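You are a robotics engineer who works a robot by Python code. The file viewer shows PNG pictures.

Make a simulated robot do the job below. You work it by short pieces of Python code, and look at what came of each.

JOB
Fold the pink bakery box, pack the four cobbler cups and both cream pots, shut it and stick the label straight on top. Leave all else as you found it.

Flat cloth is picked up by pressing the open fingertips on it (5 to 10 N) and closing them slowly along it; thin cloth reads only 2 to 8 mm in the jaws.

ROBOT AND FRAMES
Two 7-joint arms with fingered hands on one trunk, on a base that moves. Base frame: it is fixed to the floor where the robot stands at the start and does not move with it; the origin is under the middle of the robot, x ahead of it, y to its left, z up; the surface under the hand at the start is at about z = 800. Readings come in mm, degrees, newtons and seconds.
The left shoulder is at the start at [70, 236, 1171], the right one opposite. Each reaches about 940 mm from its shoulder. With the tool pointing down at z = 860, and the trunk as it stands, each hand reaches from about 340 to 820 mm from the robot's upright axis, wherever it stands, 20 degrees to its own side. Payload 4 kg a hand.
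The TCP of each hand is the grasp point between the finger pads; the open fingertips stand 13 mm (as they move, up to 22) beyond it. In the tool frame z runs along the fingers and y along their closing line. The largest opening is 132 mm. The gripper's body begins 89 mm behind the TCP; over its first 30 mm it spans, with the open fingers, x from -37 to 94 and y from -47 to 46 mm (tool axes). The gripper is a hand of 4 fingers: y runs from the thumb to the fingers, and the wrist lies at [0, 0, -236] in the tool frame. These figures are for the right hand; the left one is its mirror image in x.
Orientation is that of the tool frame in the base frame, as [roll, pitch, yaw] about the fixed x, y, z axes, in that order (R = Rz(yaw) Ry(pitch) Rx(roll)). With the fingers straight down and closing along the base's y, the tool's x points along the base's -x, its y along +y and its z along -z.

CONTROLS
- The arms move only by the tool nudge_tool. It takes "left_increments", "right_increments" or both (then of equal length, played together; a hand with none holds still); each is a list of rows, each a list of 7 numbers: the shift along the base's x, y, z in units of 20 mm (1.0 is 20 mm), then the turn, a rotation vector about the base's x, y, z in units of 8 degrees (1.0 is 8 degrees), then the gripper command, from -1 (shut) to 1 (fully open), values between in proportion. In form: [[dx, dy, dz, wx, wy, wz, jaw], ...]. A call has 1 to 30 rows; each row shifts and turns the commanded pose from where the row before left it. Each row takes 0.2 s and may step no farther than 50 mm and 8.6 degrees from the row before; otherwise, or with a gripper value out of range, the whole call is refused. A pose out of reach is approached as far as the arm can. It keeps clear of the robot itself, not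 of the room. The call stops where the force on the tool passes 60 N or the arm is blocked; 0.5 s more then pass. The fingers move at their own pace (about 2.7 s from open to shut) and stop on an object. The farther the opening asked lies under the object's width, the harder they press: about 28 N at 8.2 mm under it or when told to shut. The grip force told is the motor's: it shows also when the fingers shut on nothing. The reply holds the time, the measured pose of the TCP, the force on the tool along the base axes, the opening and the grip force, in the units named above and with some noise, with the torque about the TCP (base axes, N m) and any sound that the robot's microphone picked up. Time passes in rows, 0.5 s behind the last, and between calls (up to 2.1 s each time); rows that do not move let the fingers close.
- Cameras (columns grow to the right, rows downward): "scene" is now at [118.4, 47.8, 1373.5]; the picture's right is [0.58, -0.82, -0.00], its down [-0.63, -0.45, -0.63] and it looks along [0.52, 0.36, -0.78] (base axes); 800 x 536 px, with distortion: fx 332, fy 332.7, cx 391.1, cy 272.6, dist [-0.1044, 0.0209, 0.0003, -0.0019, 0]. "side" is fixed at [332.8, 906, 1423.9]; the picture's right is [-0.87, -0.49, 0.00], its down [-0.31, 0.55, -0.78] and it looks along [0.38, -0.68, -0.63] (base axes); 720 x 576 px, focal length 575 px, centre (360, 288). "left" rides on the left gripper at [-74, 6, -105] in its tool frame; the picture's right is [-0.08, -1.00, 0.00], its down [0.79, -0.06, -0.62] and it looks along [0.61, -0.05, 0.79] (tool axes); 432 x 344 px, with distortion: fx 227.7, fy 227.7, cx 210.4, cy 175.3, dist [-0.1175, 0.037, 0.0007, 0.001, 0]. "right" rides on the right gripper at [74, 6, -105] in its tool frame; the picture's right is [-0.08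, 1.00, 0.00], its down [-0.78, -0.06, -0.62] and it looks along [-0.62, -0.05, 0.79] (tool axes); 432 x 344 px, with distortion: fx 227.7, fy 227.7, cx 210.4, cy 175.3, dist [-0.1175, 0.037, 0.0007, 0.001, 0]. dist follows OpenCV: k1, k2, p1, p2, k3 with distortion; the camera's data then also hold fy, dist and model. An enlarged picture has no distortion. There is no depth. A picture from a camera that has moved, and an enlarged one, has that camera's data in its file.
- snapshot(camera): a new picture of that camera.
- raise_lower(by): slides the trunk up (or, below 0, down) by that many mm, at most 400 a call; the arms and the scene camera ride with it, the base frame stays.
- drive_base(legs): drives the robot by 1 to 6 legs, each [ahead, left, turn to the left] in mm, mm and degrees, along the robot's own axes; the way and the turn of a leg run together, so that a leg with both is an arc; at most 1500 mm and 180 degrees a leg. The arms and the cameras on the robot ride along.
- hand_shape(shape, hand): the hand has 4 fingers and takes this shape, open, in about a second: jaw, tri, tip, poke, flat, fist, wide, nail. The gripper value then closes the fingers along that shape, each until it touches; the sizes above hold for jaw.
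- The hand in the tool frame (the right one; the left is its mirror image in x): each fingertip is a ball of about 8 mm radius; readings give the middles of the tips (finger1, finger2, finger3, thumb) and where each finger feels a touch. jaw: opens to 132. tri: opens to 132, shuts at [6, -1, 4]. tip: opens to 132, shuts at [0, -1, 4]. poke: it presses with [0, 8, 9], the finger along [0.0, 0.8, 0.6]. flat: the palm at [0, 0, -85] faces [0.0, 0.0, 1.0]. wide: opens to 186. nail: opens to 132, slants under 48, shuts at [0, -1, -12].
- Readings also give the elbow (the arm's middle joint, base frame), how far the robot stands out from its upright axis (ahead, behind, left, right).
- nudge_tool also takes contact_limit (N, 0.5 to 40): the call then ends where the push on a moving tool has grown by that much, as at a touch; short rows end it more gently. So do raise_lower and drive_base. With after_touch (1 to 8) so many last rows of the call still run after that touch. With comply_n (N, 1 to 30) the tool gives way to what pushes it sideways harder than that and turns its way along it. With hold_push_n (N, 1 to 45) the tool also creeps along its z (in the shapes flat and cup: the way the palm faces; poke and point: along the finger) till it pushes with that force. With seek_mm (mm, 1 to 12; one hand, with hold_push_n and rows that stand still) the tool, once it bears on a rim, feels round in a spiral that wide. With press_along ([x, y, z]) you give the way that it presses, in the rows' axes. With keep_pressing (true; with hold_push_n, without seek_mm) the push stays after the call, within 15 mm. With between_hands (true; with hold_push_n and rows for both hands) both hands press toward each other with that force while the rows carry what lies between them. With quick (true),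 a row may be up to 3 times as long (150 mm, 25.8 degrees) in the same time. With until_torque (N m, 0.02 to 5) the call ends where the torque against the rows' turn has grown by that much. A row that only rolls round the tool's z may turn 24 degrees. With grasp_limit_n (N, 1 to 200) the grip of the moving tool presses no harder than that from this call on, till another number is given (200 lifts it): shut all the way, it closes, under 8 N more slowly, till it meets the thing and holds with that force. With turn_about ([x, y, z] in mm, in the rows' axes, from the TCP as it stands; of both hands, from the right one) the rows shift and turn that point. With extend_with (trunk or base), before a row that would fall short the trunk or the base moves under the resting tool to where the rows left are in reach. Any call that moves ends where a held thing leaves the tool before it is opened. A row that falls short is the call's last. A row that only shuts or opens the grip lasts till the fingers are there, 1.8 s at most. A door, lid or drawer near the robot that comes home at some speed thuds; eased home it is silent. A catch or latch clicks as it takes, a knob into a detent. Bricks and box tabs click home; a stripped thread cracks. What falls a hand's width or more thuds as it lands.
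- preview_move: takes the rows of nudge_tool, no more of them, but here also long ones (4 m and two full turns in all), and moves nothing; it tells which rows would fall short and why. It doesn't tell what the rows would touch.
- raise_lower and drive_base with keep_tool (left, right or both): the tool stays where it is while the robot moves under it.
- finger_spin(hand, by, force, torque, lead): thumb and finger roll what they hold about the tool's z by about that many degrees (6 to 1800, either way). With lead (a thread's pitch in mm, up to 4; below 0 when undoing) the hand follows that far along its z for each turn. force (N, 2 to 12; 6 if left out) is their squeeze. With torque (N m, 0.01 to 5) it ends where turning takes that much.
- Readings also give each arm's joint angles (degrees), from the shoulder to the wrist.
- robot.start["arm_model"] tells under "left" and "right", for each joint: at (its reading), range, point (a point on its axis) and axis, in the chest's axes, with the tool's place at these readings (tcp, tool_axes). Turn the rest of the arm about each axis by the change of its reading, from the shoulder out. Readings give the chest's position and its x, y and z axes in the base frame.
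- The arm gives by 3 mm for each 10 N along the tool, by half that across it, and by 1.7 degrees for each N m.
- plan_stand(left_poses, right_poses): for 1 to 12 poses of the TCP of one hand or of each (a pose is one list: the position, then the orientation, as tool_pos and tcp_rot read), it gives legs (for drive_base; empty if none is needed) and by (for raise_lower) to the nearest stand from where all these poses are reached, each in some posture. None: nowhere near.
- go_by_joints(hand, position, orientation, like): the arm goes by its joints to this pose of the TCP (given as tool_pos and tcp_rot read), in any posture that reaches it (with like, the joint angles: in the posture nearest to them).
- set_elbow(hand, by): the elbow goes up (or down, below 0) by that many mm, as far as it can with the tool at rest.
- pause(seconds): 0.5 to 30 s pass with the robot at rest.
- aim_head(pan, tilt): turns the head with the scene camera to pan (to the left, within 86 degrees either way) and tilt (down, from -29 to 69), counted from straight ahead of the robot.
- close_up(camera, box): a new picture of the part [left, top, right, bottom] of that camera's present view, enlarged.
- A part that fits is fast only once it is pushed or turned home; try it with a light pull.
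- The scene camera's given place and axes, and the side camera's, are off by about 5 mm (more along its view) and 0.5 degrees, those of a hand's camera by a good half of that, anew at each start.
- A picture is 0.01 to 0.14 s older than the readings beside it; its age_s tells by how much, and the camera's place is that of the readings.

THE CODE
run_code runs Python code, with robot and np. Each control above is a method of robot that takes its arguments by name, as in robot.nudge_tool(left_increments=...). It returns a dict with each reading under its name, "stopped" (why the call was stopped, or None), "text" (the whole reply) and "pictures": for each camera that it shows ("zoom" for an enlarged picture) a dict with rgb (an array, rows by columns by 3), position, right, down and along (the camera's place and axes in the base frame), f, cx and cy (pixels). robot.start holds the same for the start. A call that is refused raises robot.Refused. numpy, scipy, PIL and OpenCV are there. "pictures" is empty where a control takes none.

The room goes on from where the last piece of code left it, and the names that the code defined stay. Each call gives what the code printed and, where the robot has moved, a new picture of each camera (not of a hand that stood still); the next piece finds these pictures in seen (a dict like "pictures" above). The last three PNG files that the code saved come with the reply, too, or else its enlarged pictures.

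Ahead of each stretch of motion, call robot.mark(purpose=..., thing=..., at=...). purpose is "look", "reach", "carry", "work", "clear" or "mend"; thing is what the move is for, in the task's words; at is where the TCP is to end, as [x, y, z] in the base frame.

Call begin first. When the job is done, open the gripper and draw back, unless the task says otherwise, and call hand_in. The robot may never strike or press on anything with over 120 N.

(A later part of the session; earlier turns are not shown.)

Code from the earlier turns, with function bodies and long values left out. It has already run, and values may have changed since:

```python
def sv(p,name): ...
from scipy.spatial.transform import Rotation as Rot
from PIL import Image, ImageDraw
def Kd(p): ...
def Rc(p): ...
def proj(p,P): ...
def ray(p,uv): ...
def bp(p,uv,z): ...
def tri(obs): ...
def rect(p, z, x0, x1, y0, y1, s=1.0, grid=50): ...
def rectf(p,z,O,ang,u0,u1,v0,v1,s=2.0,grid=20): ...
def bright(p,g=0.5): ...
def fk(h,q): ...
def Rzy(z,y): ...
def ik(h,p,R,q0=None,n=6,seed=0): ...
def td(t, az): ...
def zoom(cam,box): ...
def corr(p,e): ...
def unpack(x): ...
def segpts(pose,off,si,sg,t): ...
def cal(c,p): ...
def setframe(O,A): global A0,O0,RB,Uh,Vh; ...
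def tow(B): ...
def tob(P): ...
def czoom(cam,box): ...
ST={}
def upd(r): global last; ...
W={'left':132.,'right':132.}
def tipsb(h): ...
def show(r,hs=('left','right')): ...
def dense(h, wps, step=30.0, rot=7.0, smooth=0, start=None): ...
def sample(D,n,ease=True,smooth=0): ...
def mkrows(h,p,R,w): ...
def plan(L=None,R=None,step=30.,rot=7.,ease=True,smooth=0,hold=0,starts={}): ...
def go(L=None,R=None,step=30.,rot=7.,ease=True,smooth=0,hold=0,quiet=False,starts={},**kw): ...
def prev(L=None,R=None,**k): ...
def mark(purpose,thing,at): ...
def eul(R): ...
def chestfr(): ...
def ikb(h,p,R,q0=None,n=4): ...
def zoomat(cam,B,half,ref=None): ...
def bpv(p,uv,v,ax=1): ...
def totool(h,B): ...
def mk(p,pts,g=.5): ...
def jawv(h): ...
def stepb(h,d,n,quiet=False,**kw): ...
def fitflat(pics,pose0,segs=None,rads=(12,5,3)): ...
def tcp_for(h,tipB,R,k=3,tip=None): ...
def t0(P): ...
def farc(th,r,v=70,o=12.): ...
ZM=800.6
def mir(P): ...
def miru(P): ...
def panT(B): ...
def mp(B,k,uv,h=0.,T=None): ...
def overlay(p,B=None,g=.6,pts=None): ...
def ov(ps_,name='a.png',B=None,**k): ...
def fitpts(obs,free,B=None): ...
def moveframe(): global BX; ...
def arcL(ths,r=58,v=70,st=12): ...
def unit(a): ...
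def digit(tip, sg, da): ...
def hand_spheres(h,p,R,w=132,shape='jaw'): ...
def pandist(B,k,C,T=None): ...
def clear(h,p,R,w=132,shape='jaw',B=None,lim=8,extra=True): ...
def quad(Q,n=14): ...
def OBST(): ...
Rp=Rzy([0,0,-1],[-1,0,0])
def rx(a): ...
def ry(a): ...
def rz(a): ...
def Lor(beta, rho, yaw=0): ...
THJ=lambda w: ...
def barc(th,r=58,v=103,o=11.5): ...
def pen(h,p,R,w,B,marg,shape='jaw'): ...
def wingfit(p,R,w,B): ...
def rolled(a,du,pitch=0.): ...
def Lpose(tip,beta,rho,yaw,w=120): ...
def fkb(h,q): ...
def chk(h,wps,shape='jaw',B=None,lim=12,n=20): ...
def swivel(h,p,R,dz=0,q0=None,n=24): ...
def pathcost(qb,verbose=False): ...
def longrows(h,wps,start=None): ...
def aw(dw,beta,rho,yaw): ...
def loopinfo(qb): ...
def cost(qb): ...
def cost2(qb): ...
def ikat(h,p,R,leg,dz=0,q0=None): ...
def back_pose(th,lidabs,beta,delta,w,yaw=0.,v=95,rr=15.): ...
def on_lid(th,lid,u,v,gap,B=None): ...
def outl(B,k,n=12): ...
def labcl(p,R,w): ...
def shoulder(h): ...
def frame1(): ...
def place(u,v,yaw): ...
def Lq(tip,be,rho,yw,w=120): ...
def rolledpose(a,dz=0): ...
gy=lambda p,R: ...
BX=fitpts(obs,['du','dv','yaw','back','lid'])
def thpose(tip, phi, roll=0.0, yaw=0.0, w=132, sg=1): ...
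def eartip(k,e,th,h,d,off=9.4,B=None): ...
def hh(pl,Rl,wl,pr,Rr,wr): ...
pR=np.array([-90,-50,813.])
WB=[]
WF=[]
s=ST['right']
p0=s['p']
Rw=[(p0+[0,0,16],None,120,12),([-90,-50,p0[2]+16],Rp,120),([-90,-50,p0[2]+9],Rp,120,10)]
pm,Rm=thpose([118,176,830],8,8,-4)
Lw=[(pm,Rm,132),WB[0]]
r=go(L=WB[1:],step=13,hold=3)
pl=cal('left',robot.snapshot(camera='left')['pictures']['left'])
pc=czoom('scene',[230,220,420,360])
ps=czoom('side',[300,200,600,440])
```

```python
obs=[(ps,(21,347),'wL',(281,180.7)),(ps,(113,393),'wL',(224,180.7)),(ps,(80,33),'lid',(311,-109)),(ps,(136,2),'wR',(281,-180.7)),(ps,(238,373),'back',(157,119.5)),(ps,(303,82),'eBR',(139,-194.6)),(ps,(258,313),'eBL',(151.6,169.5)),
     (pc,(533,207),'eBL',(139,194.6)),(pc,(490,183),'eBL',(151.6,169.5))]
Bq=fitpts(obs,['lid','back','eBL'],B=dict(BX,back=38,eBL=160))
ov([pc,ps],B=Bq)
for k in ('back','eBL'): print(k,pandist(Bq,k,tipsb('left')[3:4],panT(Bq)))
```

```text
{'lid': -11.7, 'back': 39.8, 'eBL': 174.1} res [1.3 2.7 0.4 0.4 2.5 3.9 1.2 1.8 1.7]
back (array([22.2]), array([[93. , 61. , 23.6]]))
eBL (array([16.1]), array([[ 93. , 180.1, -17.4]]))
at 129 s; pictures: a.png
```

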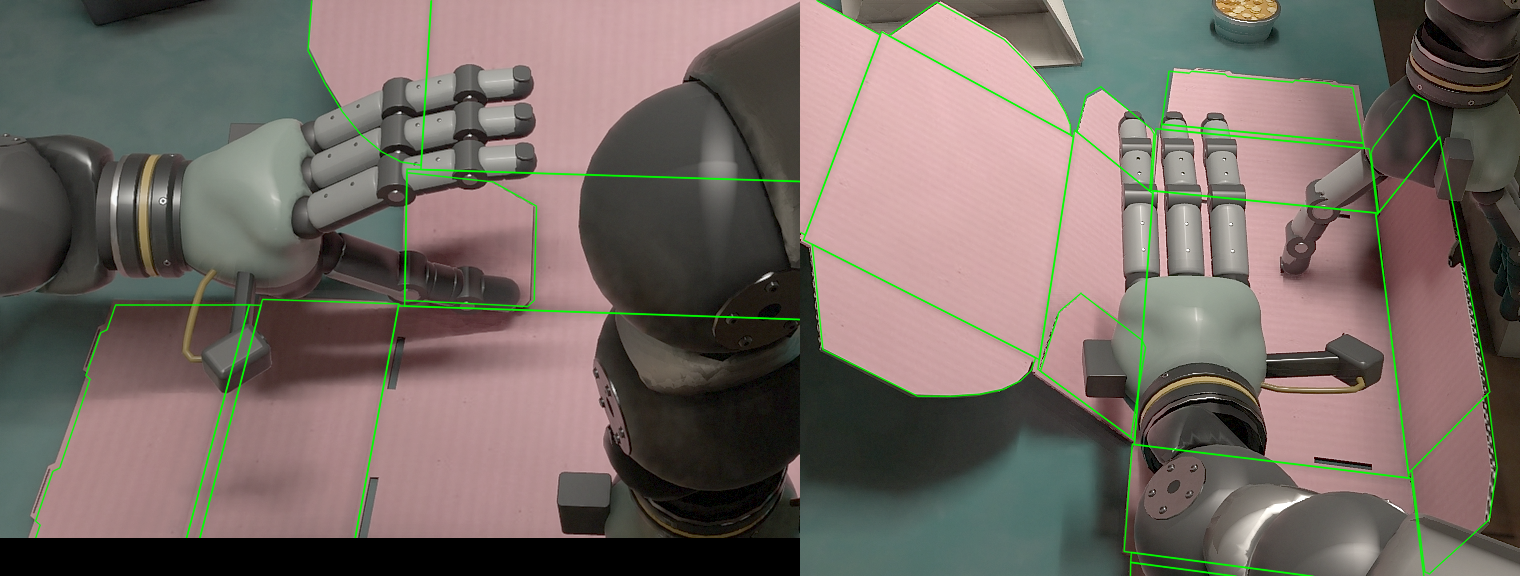

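```python
Lw=[WB[6],WB[5],WB[4]]+[(*thpose(t,8,ro,ya),132) for t,ro,ya in [((15,165,836),0,2),((-55,212,826),-5,6),((-103,213,817),-8,8)]]
tip,B=eartip('eFL',0,69,21,61,19); WF0=(*thpose(tip,8,-8,8),132); Lw.append((*WF0,15))
chk('left',Lw[3:],B=dict(BX,eBL=85),lim=6) if False else None
for w_ in Lw[3:]: print(clear('left',w_[0],w_[1],132,B=dict(BX,eBL=85),lim=10))
prev(L=Lw,step=22)
mark('reach','front-left ear of the pink bakery box',WF0[0])
r=go(L=Lw,step=22,smooth=1)
pl=cal('left',robot.snapshot(camera='left')['pictures']['left']); pc=czoom('scene',[230,220,420,390]); ps=czoom('side',[300,200,620,470])
ov([pc,ps],B=dict(BX,eBL=85,back=60)); ov([pl],name='b.png',B=dict(BX,eBL=85,back=60))
```

```text
[]
[]
['table:thd 8']
['eFL:thd 7o', 'table:thd 5']
every row is in reach
left fingertips at the last pose, as now bent (base frame): [[323.0, 343.0, 961.0], [342.0, 354.0, 958.0], [362.0, 365.0, 955.0], [315.0, 363.0, 813.0]]
left: p[-93.3 175.3 886.2] z[ 14. -98. -13.] y[ 15. -11.  98.] F[-0.8 -0.5  0.3] T[-38.  14.  20.] w130.9 gf0.1 q[ 16.  95. -75. 120.  10.  52.  48.]
    tips [[-103.7, 159.2, 961.0], [-81.4, 161.6, 958.5], [-58.6, 165.6, 954.6], [-104.9, 180.5, 811.4]]
  t 132.5 stopped: None ['right_still pressing with: 20', 'right_touch: [-, -, -, [-1.7, -76.9, 11.3]]', "left joints allow a turn about the tool's z of: [220.0, -120.0]"]
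at 132 s; pictures: scene, left, side, a.png, b.png
```

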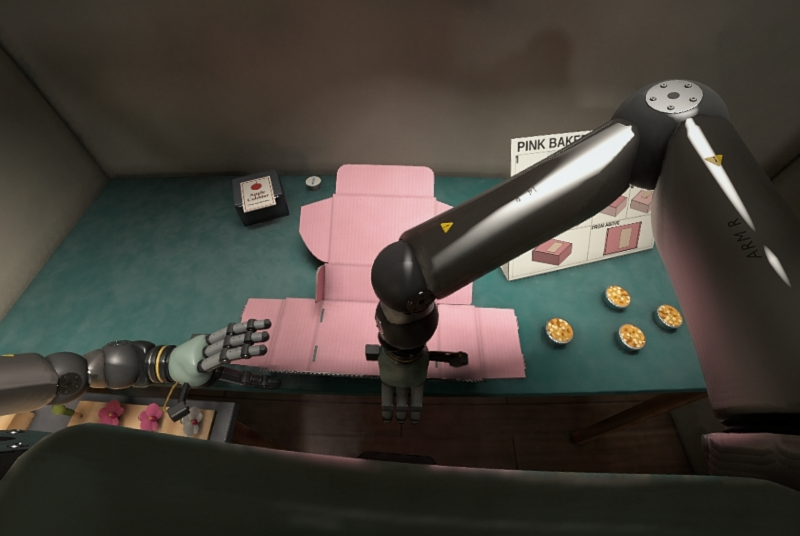

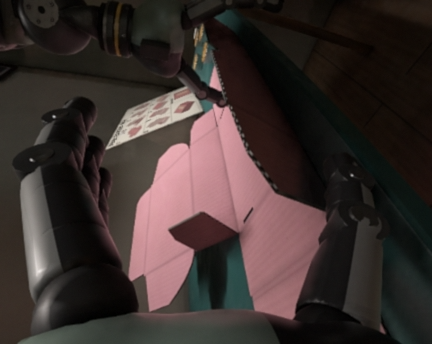

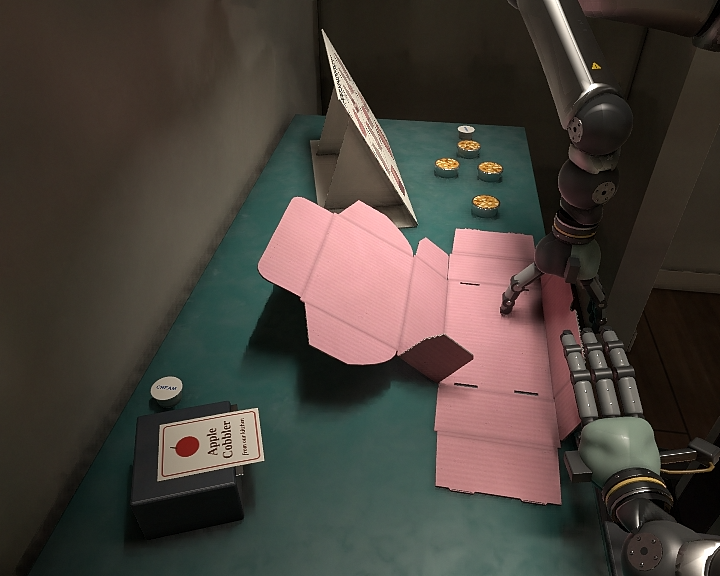

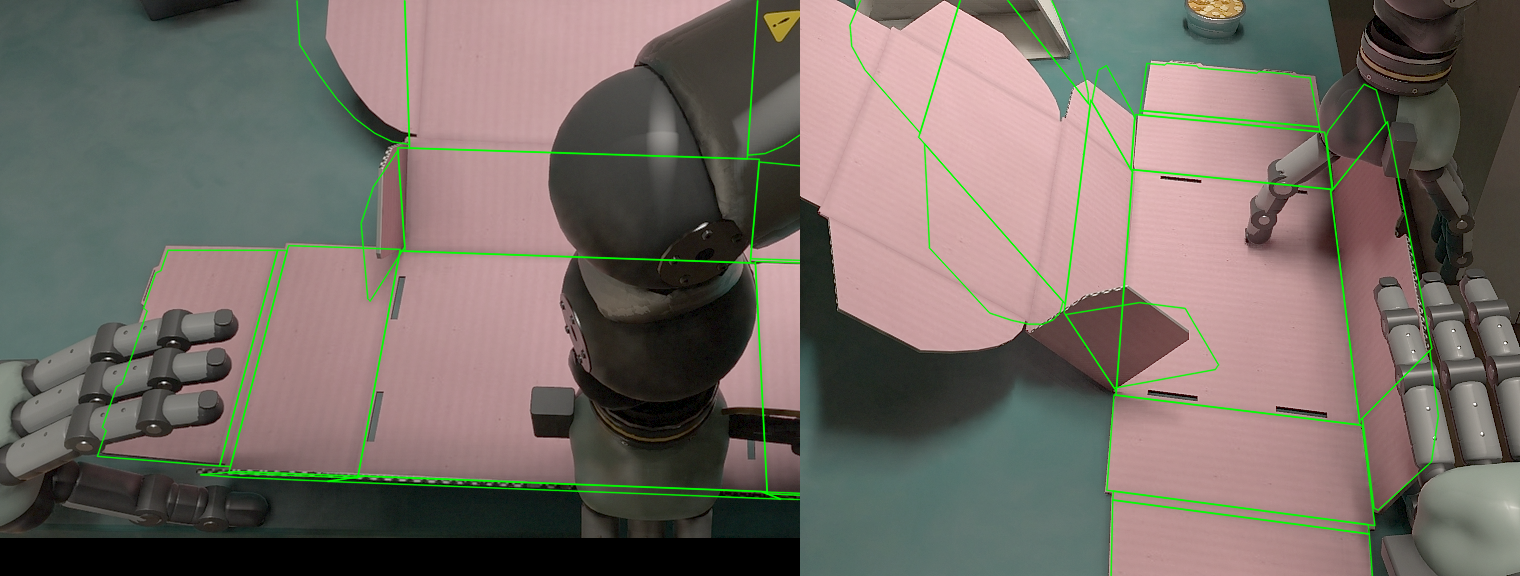

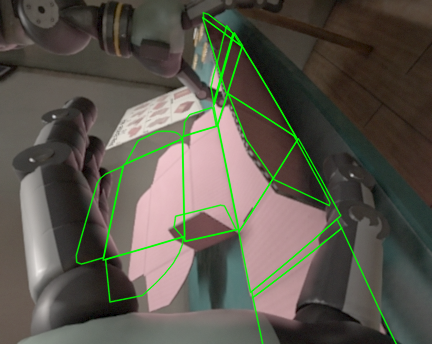

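```python
obs=[(ps,(38,307),'wL',(281,180.7)),(ps,(122,350),'wL',(224,180.7)),(ps,(144,2),'wR',(281,-180.7)),(ps,(228,331),'back',(157,119.5)),(ps,(327,287),'eBL',(139,194.6)),(ps,(389,332),'eBL',(84,194.6)),(pc,(379,257),'eBL',(84,194.6)),(pl,(168,230),'eBL',(139,194.6))]
Bq=fitpts(obs[:-1],['lid','back','eBL'],B=dict(BX,back=40,eBL=90)); BX.update(Bq)
WF=[]
for e,th,h,d,off,ph,ro,ya in [(15,76,17,60,9.4,8,-8,6),(40,75,15,60,10,8,-8,4),(65,72,15,60,11,8,-8,0),(90,69,15,60,11.5,8,-8,0),(115,67,15,60,12,8,-10,-2),(140,65,15,60,12.5,8,-12,-4),(160,63,15,60,13,8,-14,-6),(173,62,15,60,13,8,-15,-8)]:
    tip,B=eartip('eFL',e,th,h,d,off); p,R=thpose(tip,ph,ro,ya); WF.append((p,R,132))
print(hh(WF[-1][0],WF[-1][1],132,ST['right']['p'],ST['right']['R'],120))
mark('work','front-left ear of the pink bakery box',WF[-1][0])
r=go(L=WF,step=13,hold=3)
pl=cal('left',robot.snapshot(camera='left')['pictures']['left']); ps=czoom('side',[400,260,640,470])
ov([ps,pl],B=dict(BX,eFL=173,front=62))
```

```text
{'lid': -7.4, 'back': 37.7, 'eBL': 90.3} res [1.  0.9 3.8 1.  0.8 1.4 0.5]
('f-23d', 'palm', 33)
left: p[-49.5  51.6 897.6] z[-14. -98. -14.] y[ 23. -17.  96.] F[1.9 0.4 1.2] T[ 27. -42. -40.] w130.3 gf0.1 q[ 34.  74. -69. 117. -22.  45.  52.]
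    tips [[-54.8, 37.0, 973.2], [-33.1, 33.6, 968.0], [-10.8, 31.6, 961.4], [-67.6, 60.3, 826.3]]
  t 136.6 stopped: None ['left_mean force: [1.06, 1.07, 0.78]', 'left_touch: [-, -, -, [-5.6, -83.3, 10.8]]', 'right_mean force: [-1.5, -1.51, 19.78]', 'right_still pressing with: 20', 'right_touch: [-, -, -, [-0.9, -77.6, 12.3]]', "left joints allow a turn about the tool's z of: [230.0, -120.0]"]
at 137 s; pictures: scene, left, side, a.png
```

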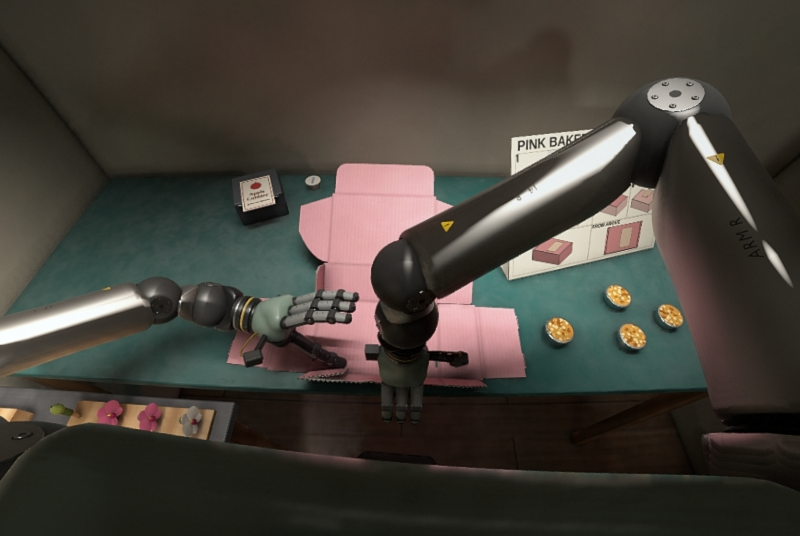

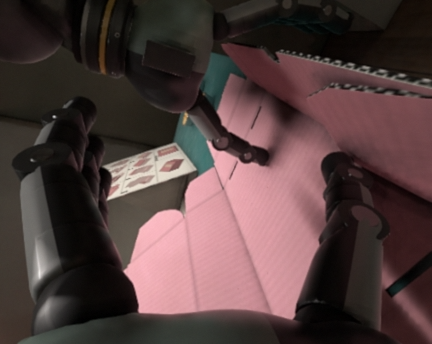

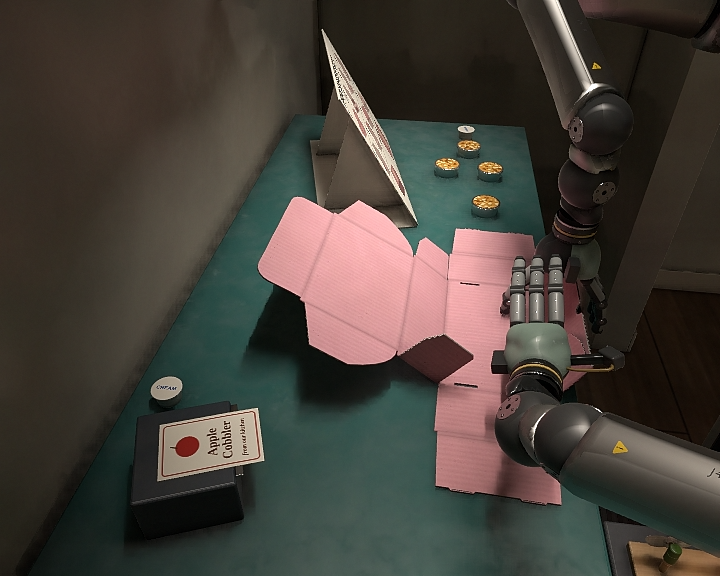

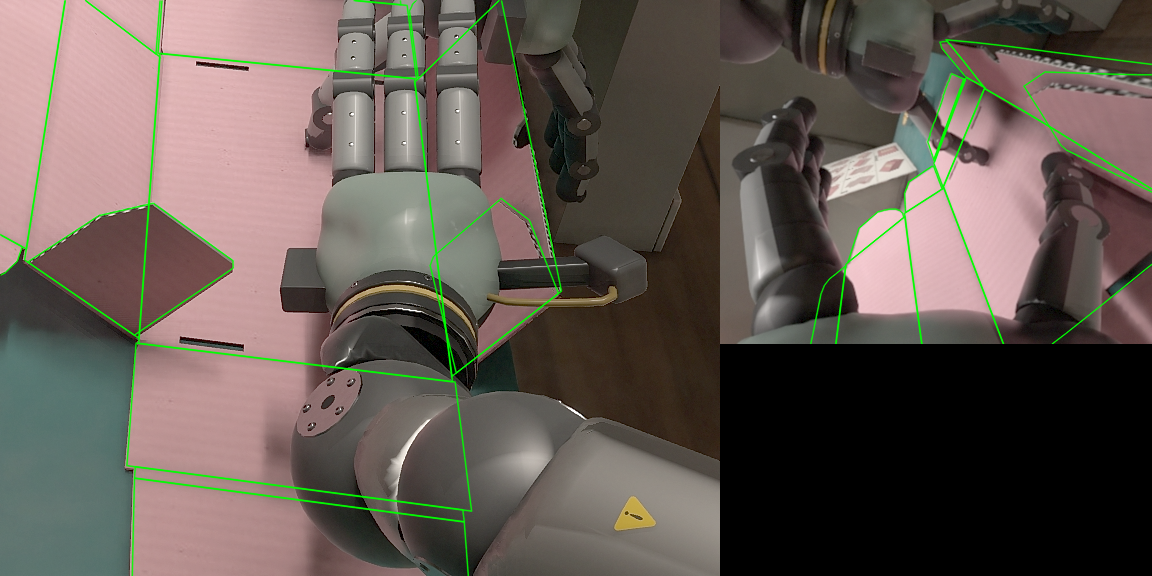

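```python
BX.update(front=62.,eFL=87.)
Lw=[WF[5],WF[4],WF[3]]+[(*thpose(t,ph,ro,ya),132) for t,ph,ro,ya in [((-30,170,836),7,-5,0),((-35,290,828),4,0,0),((-35,308,811),4,0,0)]]
for w_ in Lw[3:]: print(clear('left',w_[0],w_[1],132,lim=10),ikb('left',w_[0],w_[1],ST['left']['q'],1))
prev(L=Lw,step=24)
def pinch_front(pitch,v=-49,h=52,tilt=14,th=66):
    c=np.array([79,0,799.3]); Q=ry(pitch)
    P=np.array([-79-h*np.cos(np.radians(th)),v,ZM+h*np.sin(np.radians(th))]); R=ry(-tilt)@Rp
    p=P-R@np.array([0,-1,4.5])
    return c+Q@(p-c),Q@R
for a in (0,14):
    p,R=pinch_front(a); print(a,p.round(0),R[:,2].round(2),ikb('right',p,R,ST['right']['q'],1))
p,R=pinch_front(0); p2,R2=pinch_front(14)
prev(R=[(p,R,120),(p2,R2,120)])
for w_ in (60,30,10,3): print(w_,clear('right',p,R,w_,lim=4))
```

```text
[] (np.float64(0.00021202065415589313), array([ 11.5,  85.1, -48.4, 110.8, -14.1,  58.4,  45.6]))
[] (np.float64(0.0006823290009263408), array([ 10.1,  89.4, -53.5,  94.3,  -9.3,  80.5,  37.6]))
['table:thd 2'] (np.float64(0.0014235585097618607), array([ 21.3,  85.7, -60.6,  87.5, -32. ,  83.2,  18.7]))
every row is in reach
left fingertips at the last pose, as now bent (base frame): [[318.0, 489.0, 960.0], [340.0, 497.0, 960.0], [361.0, 505.0, 959.0], [335.0, 508.0, 812.0]]
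0 [-102.  -49.  852.] [ 0.2  0.  -1. ] (np.float64(0.004210421387322566), array([ 113.2,   -8.2, -114.6,  134.7,  -64.3,  -11.4,   45.9]))
14 [-84. -49. 894.] [ 0.  0. -1.] (np.float64(0.0016874443723059595), array([ 115.9,    4.4, -111.3,  127.6,  -59.5,    9.6,   28.4]))
every row is in reach
right fingertips at the last pose, as now bent (base frame): [[354.0, 109.0, 885.0], [346.0, 131.0, 886.0], [339.0, 152.0, 886.0], [476.0, 178.0, 881.0]]
60 []
30 []
10 ['front:f-23d 1o']
3 ['front:f-23d -3o']
at 137 s; pictures: scene, side
```

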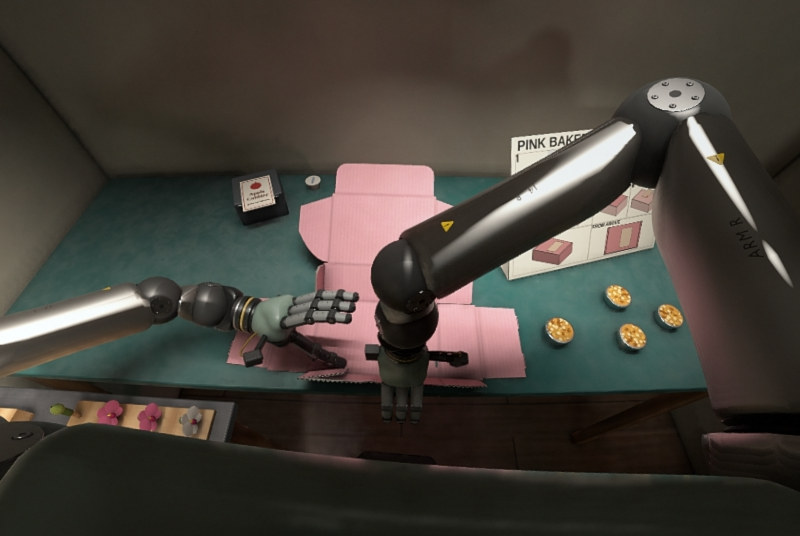

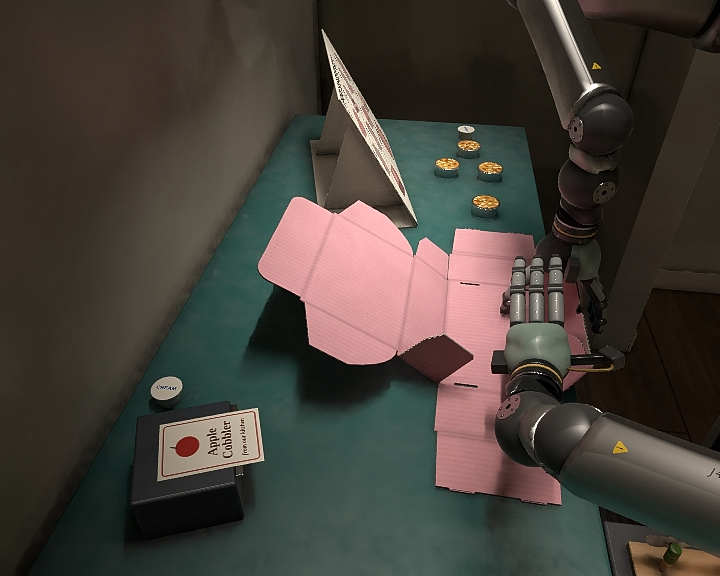

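```python
mark('clear','front-left ear of the pink bakery box',Lw[2][0])
r=go(L=Lw[:3],step=22,ease=False,quiet=True)
# commanded pose of the pressing hand lies deeper and less tilted than the measured one
s=ST['right']; print(s['p'],s['F'],s['T'])
def unl(h):
    s=ST[h]; F=s['F']; z=s['R'][:,2]; Fz=z*(F@z); d=Fz*.3+(F-Fz)*.15
    return s['p']-d, Rot.from_rotvec(-np.radians(1.7)*s['T']).as_matrix()@s['R']
pc_,Rc_=unl('right'); print(pc_,Rc_[:,2])
pP,RP=pinch_front(0)
mark('reach','front wall and left side flap of the pink bakery box',pP)
r=go(L=Lw[3:],R=[(pc_+[0,0,18],Rp,110),(pP,RP,40)],step=24,starts={'right':(pc_,Rc_)})
pl=cal('left',robot.snapshot(camera='left')['pictures']['left']); ps=czoom('side',[300,200,640,520])
ov([ps,pl])
```

```text
[-87.9 -48.9 814.3] [-4.  -0.5 20.4] [ 0.1 -1.5 -0.1]
[-87.3 -48.8 808.2] [-0. -0. -1.]
left: p[-34.9 307.3 886.6] z[   1. -100.   -7.] y[ -0.  -7. 100.] F[-0.4 -0.6  0.3] T[13.  6. 20.] w131.5 gf0.1 q[ 26.  88. -70.  90. -14.  82.  32.]
    tips [[-57.9, 297.3, 959.6], [-35.4, 296.4, 960.3], [-12.0, 296.8, 959.7], [-35.0, 308.8, 810.1]]
right: p[-104.8  -50.9  851. ] z[ 23.  -0. -97.] y[-97.   0. -23.] F[-0.   0.8 -0.3] T[  0.   0. -30.] w38.8 gf0.0 q[ 108.   -6. -112.  136.  -71.  -13.   46.]
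    tips [[-130.7, -73.4, 840.0], [-130.6, -51.4, 840.0], [-130.4, -28.2, 838.5], [-75.1, -50.6, 853.7]]
  t 140.8 stopped: None ["left joints allow a turn about the tool's z of: [210.0, -190.0]", "right joints allow a turn about the tool's z of: [120.0, -220.0]"]
at 141 s; pictures: scene, right, left, side, a.png
```

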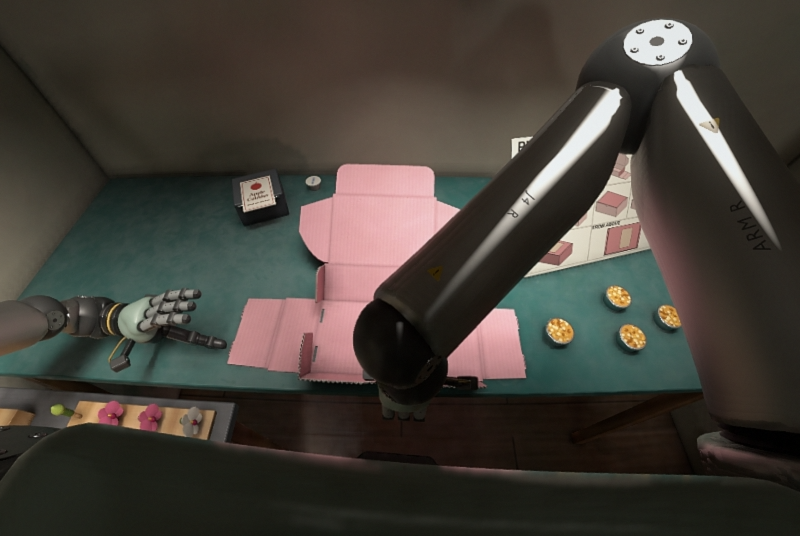

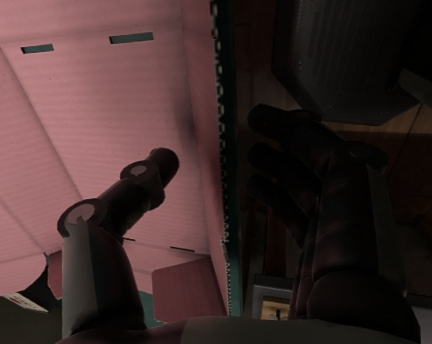

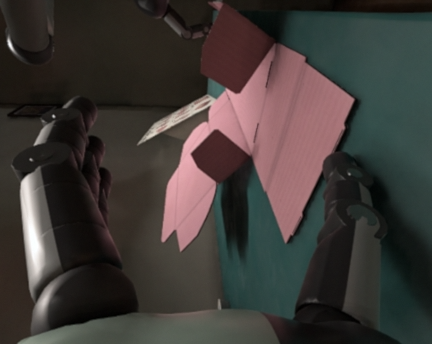

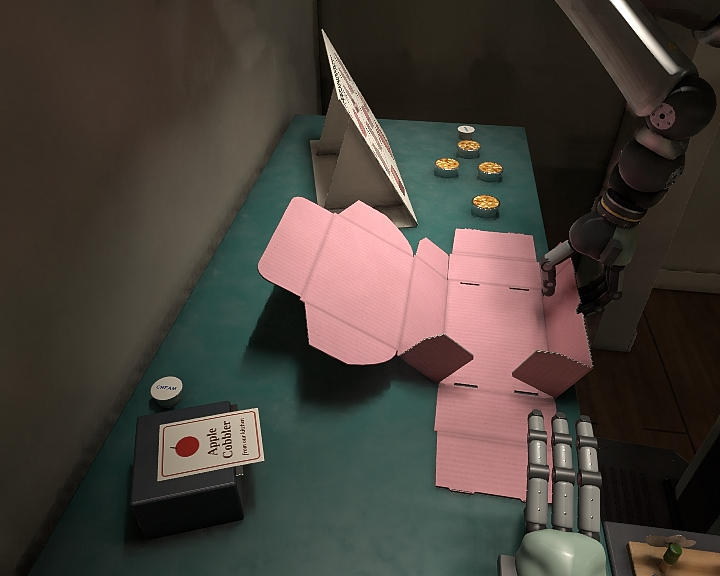

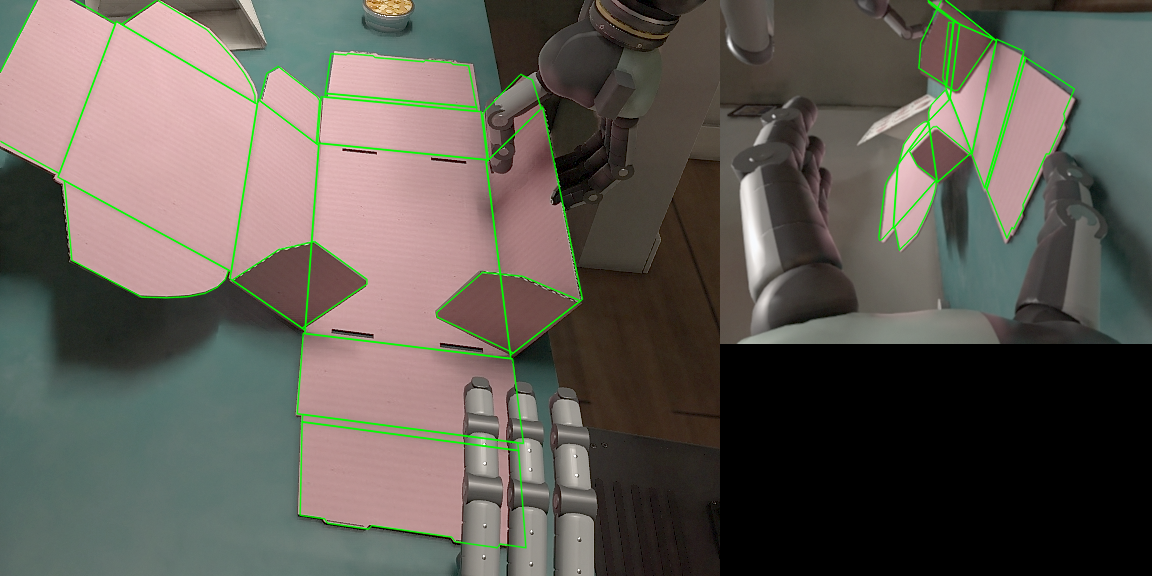

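```python
mark('work','front wall of the pink bakery box',pinch_front(14)[0])
W['right']=0
r=robot.nudge_tool(right_increments=[[0,0,0,0,0,0,-1]]*2,grasp_limit_n=14); show(r,['right'])
s=ST['right']; c=np.array([79,0,799.3]); P_pin,R_pin=s['p'].copy(),s['R'].copy()
arc=lambda a:(c+ry(a)@(P_pin-c),ry(a)@R_pin,0)
r=go(R=[arc(7),arc(14)],step=10,rot=4)
pl=cal('left',robot.snapshot(camera='left')['pictures']['left']); ps=czoom('side',[300,200,640,520])
def pitched(a,**k):
    t=c+ry(a)@(np.array([0,0,ZM])-c); return dict(BX,pitch=a,du=t[0],dz=t[2]-ZM,**k)
ov([ps,pl],B=pitched(14,front=68))
```

```text
right: p[-104.5  -50.7  850.9] z[ 23.  -0. -97.] y[-97.   0. -23.] F[0.2 1.1 0.2] T[22.  3. 60.] w0.0 gf14.4 q[ 108.   -6. -112.  136.  -71.  -13.   46.]
    tips [[-108.9, -73.9, 845.2], [-109.3, -51.1, 844.4], [-107.5, -27.2, 844.2], [-93.0, -51.1, 850.5]]
  t 143.0 stopped: None ['left_mean force: [-0.07, -0.12, -0.1]', 'right_mean force: [-0.06, -0.05, -0.05]', 'right_touch: [[23.7, 0.0, 3.0], [-0.4, 0.0, 4.1], [-22.6, -0.7, 3.9], [-0.1, -2.6, 3.8]]', "right joints allow a turn about the tool's z of: [120.0, -220.0]"]
right: p[-86.9 -49.1 895.1] z[  -1.   -1. -100.] y[-100.    1.    1.] F[ 0.   0.3 -0.2] T[3. 9. 0.] w0.0 gf14.1 q[ 110.    7. -106.  128.  -67.    8.   28.]
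    tips [[-95.0, -71.4, 889.6], [-93.2, -49.4, 890.0], [-91.4, -25.5, 889.3], [-76.0, -49.5, 891.9]]
  t 144.6 stopped: None ['right_touch: [[23.3, 1.6, 2.1], [0.4, -0.1, 3.7], [-22.6, -1.1, 4.3], [0.0, -2.2, 4.5]]', "right joints allow a turn about the tool's z of: [140.0, -200.0]"]
at 145 s; pictures: scene, right, side, a.png
```

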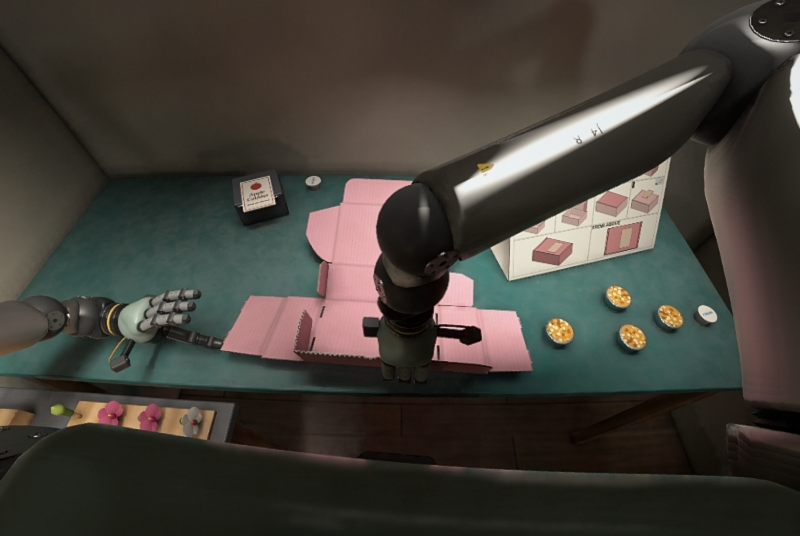

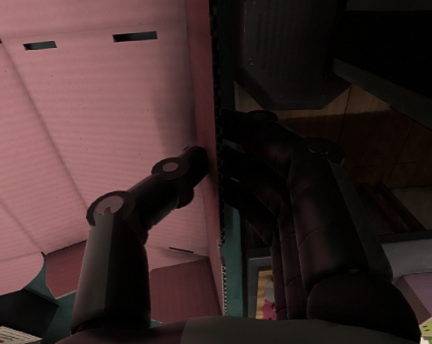

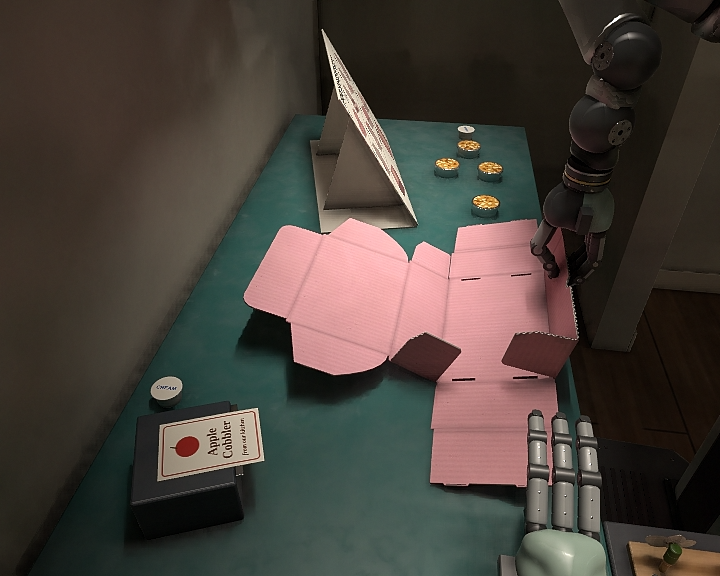

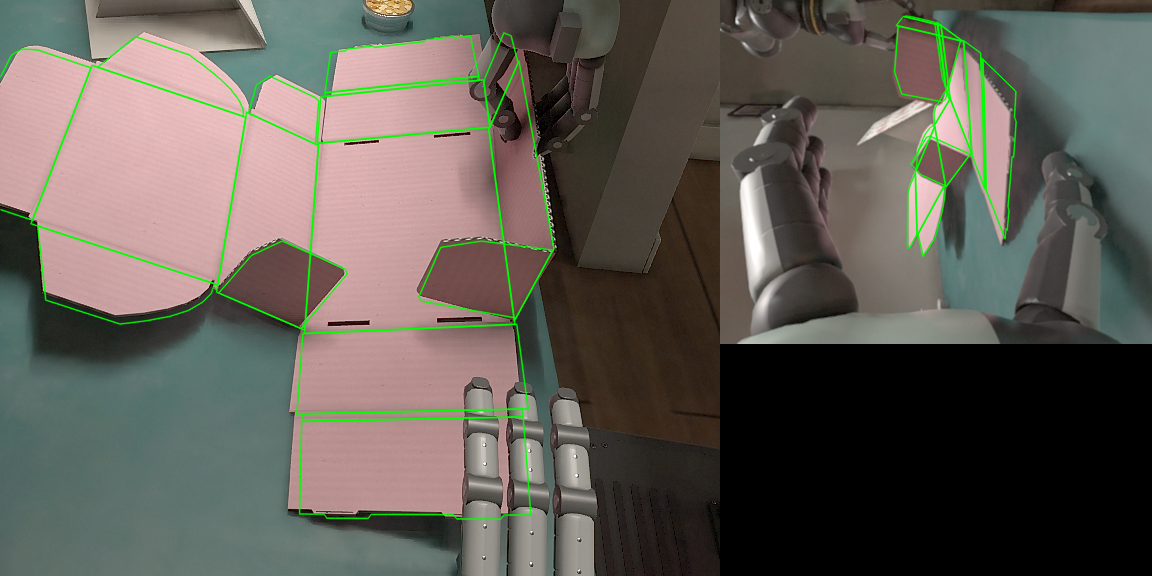

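```python
pU,RU=thpose((-35,258,810.5),3,0,0)
mark('reach','left side wall of the pink bakery box',pU)
r=go(L=[(pU,RU,132)],step=20,quiet=True)
pPress=np.array([-89,-49,815.])
mark('work','base of the pink bakery box',pPress)
r=go(R=[arc(8),arc(3)],step=12,rot=5,quiet=True)
s=ST['right']; print(s['p'],s['F'],ST['left']['F'])
r=go(R=[(arc(3)[0]+[2,0,-3],ry(-7)@Rp,30),([-93,-49,835],Rp,75),(pPress,Rp,120)],step=20,starts={'right':arc(3)[:2]},hold=1,quiet=True)
r=robot.nudge_tool(right_increments=[[0,0,0,0,0,0,jawv('right')]]*6,hold_push_n=22,keep_pressing=True); show(r)
pl=cal('left',robot.snapshot(camera='left')['pictures']['left']); ps=czoom('side',[300,200,640,520]); pc=czoom('scene',[150,200,600,420])
ov([ps,pl],B=dict(BX,front=68,oL=8)); ov([pc],name='b.png',B=dict(BX,front=68,oL=8))
```

```text
[-101.   -50.7  860.5] [-1.2 -0.5 -0.1] [0.9 0.  0.1]
left: p[-36.8 254.4 885.3] z[  -0. -100.   -5.] y[  0.  -5. 100.] F[ 0.5 -0.5 -0.3] T[19. -7. 20.] w131.5 gf0.0 q[ 22.  86. -68.  97.  -7.  76.  38.]
    tips [[-59.4, 246.5, 958.6], [-36.9, 245.4, 959.3], [-13.5, 245.6, 958.5], [-37.2, 253.9, 808.8]]
right: p[-86.3 -47.8 805.7] z[   7.    0. -100.] y[-100.    0.   -7.] F[-2.3 -2.2 23.3] T[  -35. -1926.  -230.] w123.6 gf0.2 q[ 100.    1. -116.  125.  -64.   -9.   27.]
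    tips [[-153.9, -70.2, 796.4], [-153.4, -47.9, 795.0], [-153.4, -24.1, 794.6], [-9.3, -48.3, 808.7]]
  t 152.1 stopped: None ['left_mean force: [0.08, 0.17, -0.54]', 'left_touch: [-, -, -, [0.1, -55.0, -27.2]]', 'right_mean force: [-2.98, -2.74, 15.25]', 'right_still pressing with: 22', 'right_touch: [-, -, -, [1.7, -84.9, 8.8]]', "right joints allow a turn about the tool's z of: [150.0, -200.0]"]
at 152 s; pictures: scene, right, left, side, a.png, b.png
```

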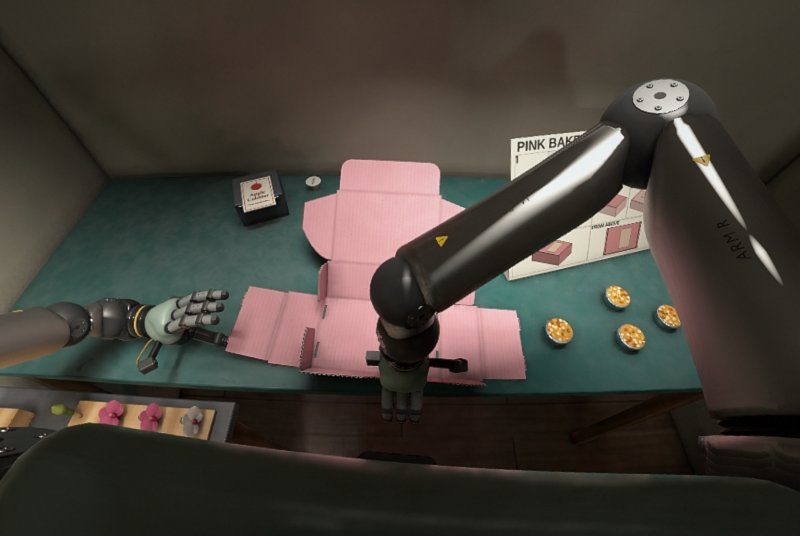

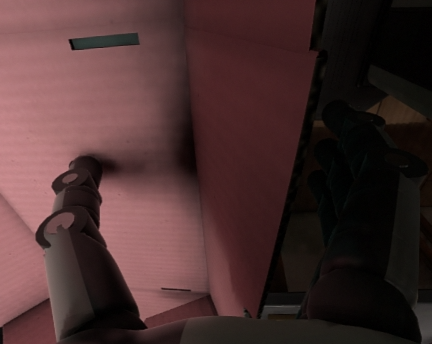

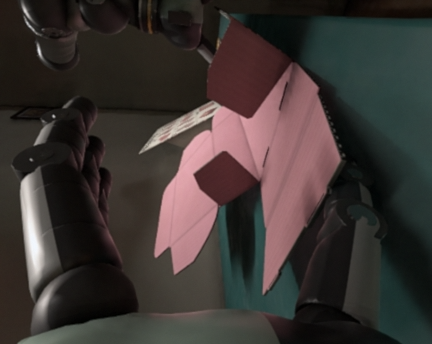

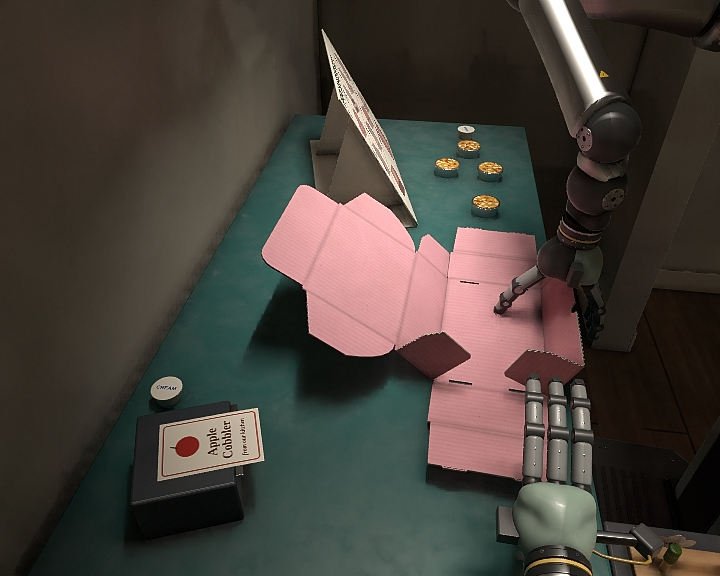

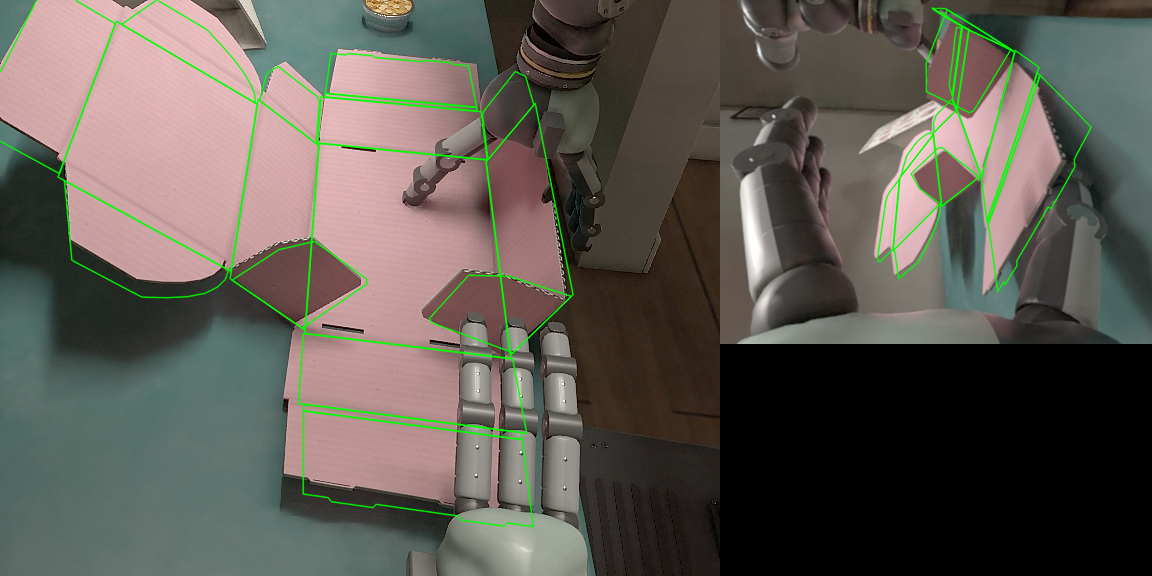

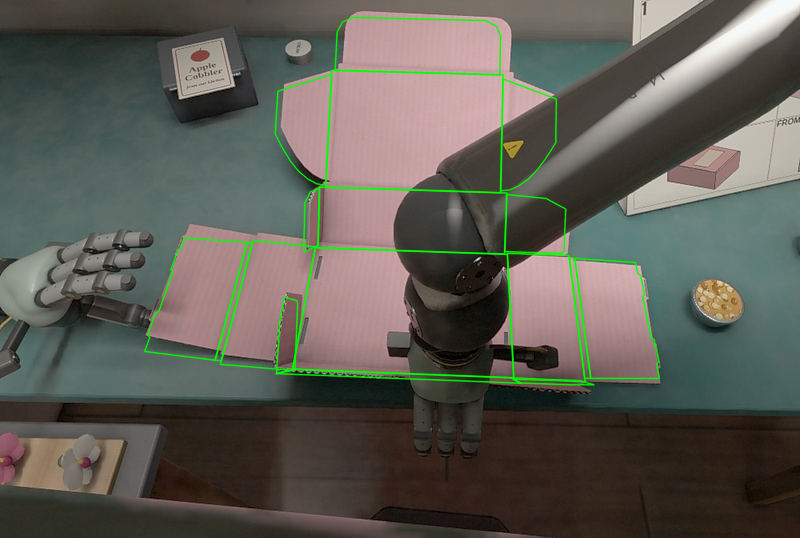

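```python
Image.fromarray(bright(ps,.6)).save('a.png'); Image.fromarray(bright(pc,.6)).save('b.png')
obs=[(ps,(338,49),'iR',(73.3,-284)),(ps,(477,64),'iR',(-73.3,-284)),(ps,(284,474),'iL',(73.3,284)),(ps,(287,398),'oL',(80.3,201.3)),(ps,(323,326),'base',(58.5,116.5)),(ps,(363,330),'base',(25.5,116.5)),(ps,(341,147),'base',(58.5,-116.5)),(ps,(376,150),'base',(25.5,-116.5)),
(ps,(72,249),'wL',(281,180.7)),(ps,(139,280),'wL',(224,180.7)),(ps,(285,62),'eBR',(139,-194.6)),(ps,(363,278),'eBL',(84,194.6)),(ps,(314,238),'eBL',(139,194.6)),(ps,(423,314),'eFL',(-84,194.6)),(ps,(463,271),'eFL',(-139,194.6)),(ps,(565,297),'front',(-157,119.5)),
(pc,(190,225),'iL',(73.3,284)),(pc,(147,337),'iL',(-73.3,284)),(pc,(661,382),'iR',(-73.3,-284)),(pc,(640,264),'iR',(73.3,-284))]
Bq=fitpts(obs,['du','dv','yaw','oL','back','lid','eBL','eFL','front'],B=dict(BX,oL=10))
ov([ps,pc],B=Bq)
```

```text
{'du': 2.8, 'dv': -2.6, 'yaw': -1.9, 'oL': 11.3, 'back': 41.4, 'lid': -8.3, 'eBL': 90.0, 'eFL': 87.0, 'front': 65.9} res [2.8 3.4 1.3 5.5 1.1 1.4 0.7 0.6 6.7 0.8 1.5 1.2 1.1 1.9 0.2 1.5 0.9 0.9 2.7 4. ]
at 152 s; pictures: b.png, a.png
```

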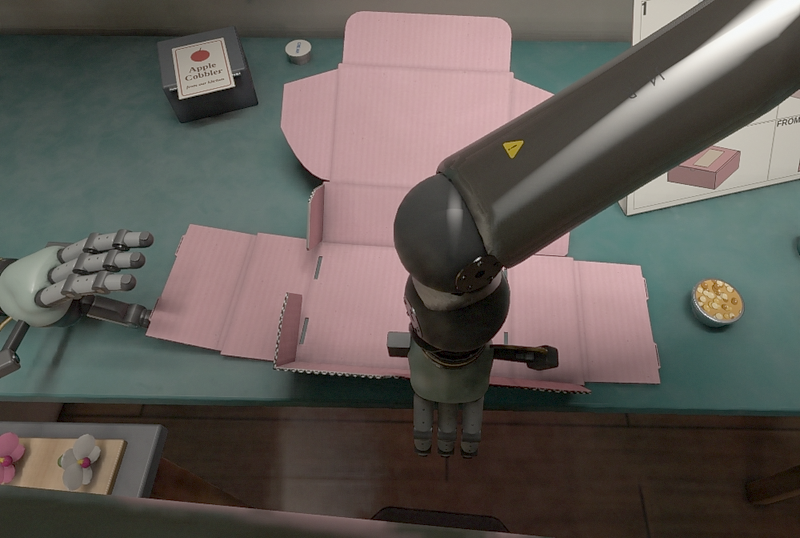

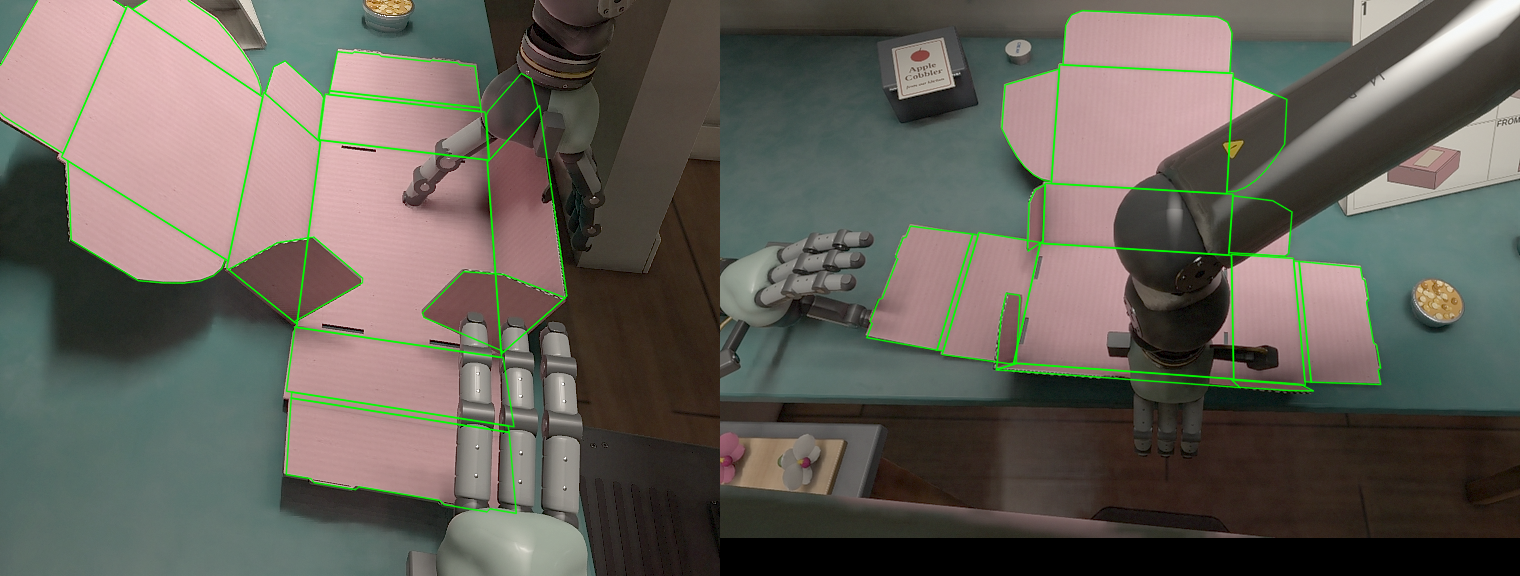

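```python
BX.update(Bq); moveframe()
def flaptip(al,r_,u,off=9.6,sg=1):
    a=np.radians(al); return np.array([u,sg*(123+r_*np.cos(a)+off*np.sin(a)),ZM+r_*np.sin(a)-off*np.cos(a)])
p,R=thpose(flaptip(25,134,-32),6,0,0)
mark('work','left side wall of the pink bakery box',thpose(flaptip(90,125,-20),10,0,0)[0])
r=go(L=[(p,R,132)],step=14,hold=4)
ps=czoom('side',[300,200,640,520]); pl=cal('left',robot.snapshot(camera='left')['pictures']['left'])
ov([ps,pl],B=dict(BX,oL=25))
```

```text
left: p[-30.8 246.4 926.2] z[ -0. -99. -11.] y[ -0. -11.  99.] F[-0.6  1.  -1.5] T[ 25.  44. -20.] w131.4 gf0.1 q[ 28.  89. -64. 102. -17.  73.  37.]
    tips [[-53.9, 234.2, 998.8], [-31.4, 233.0, 999.5], [-8.0, 233.2, 998.9], [-30.8, 250.4, 849.8]]
  t 155.0 stopped: None ['left_mean force: [-0.33, 0.07, -1.19]', 'left_touch: [-, -, -, [-0.5, -68.3, 7.7]]', 'right_mean force: [4.03, -1.02, 22.76]', 'right_still pressing with: 22', 'right_touch: [-, -, -, [1.7, -82.1, 10.2]]', "left joints allow a turn about the tool's z of: [210.0, -130.0]"]
at 155 s; pictures: scene, right, left, side, a.png
```

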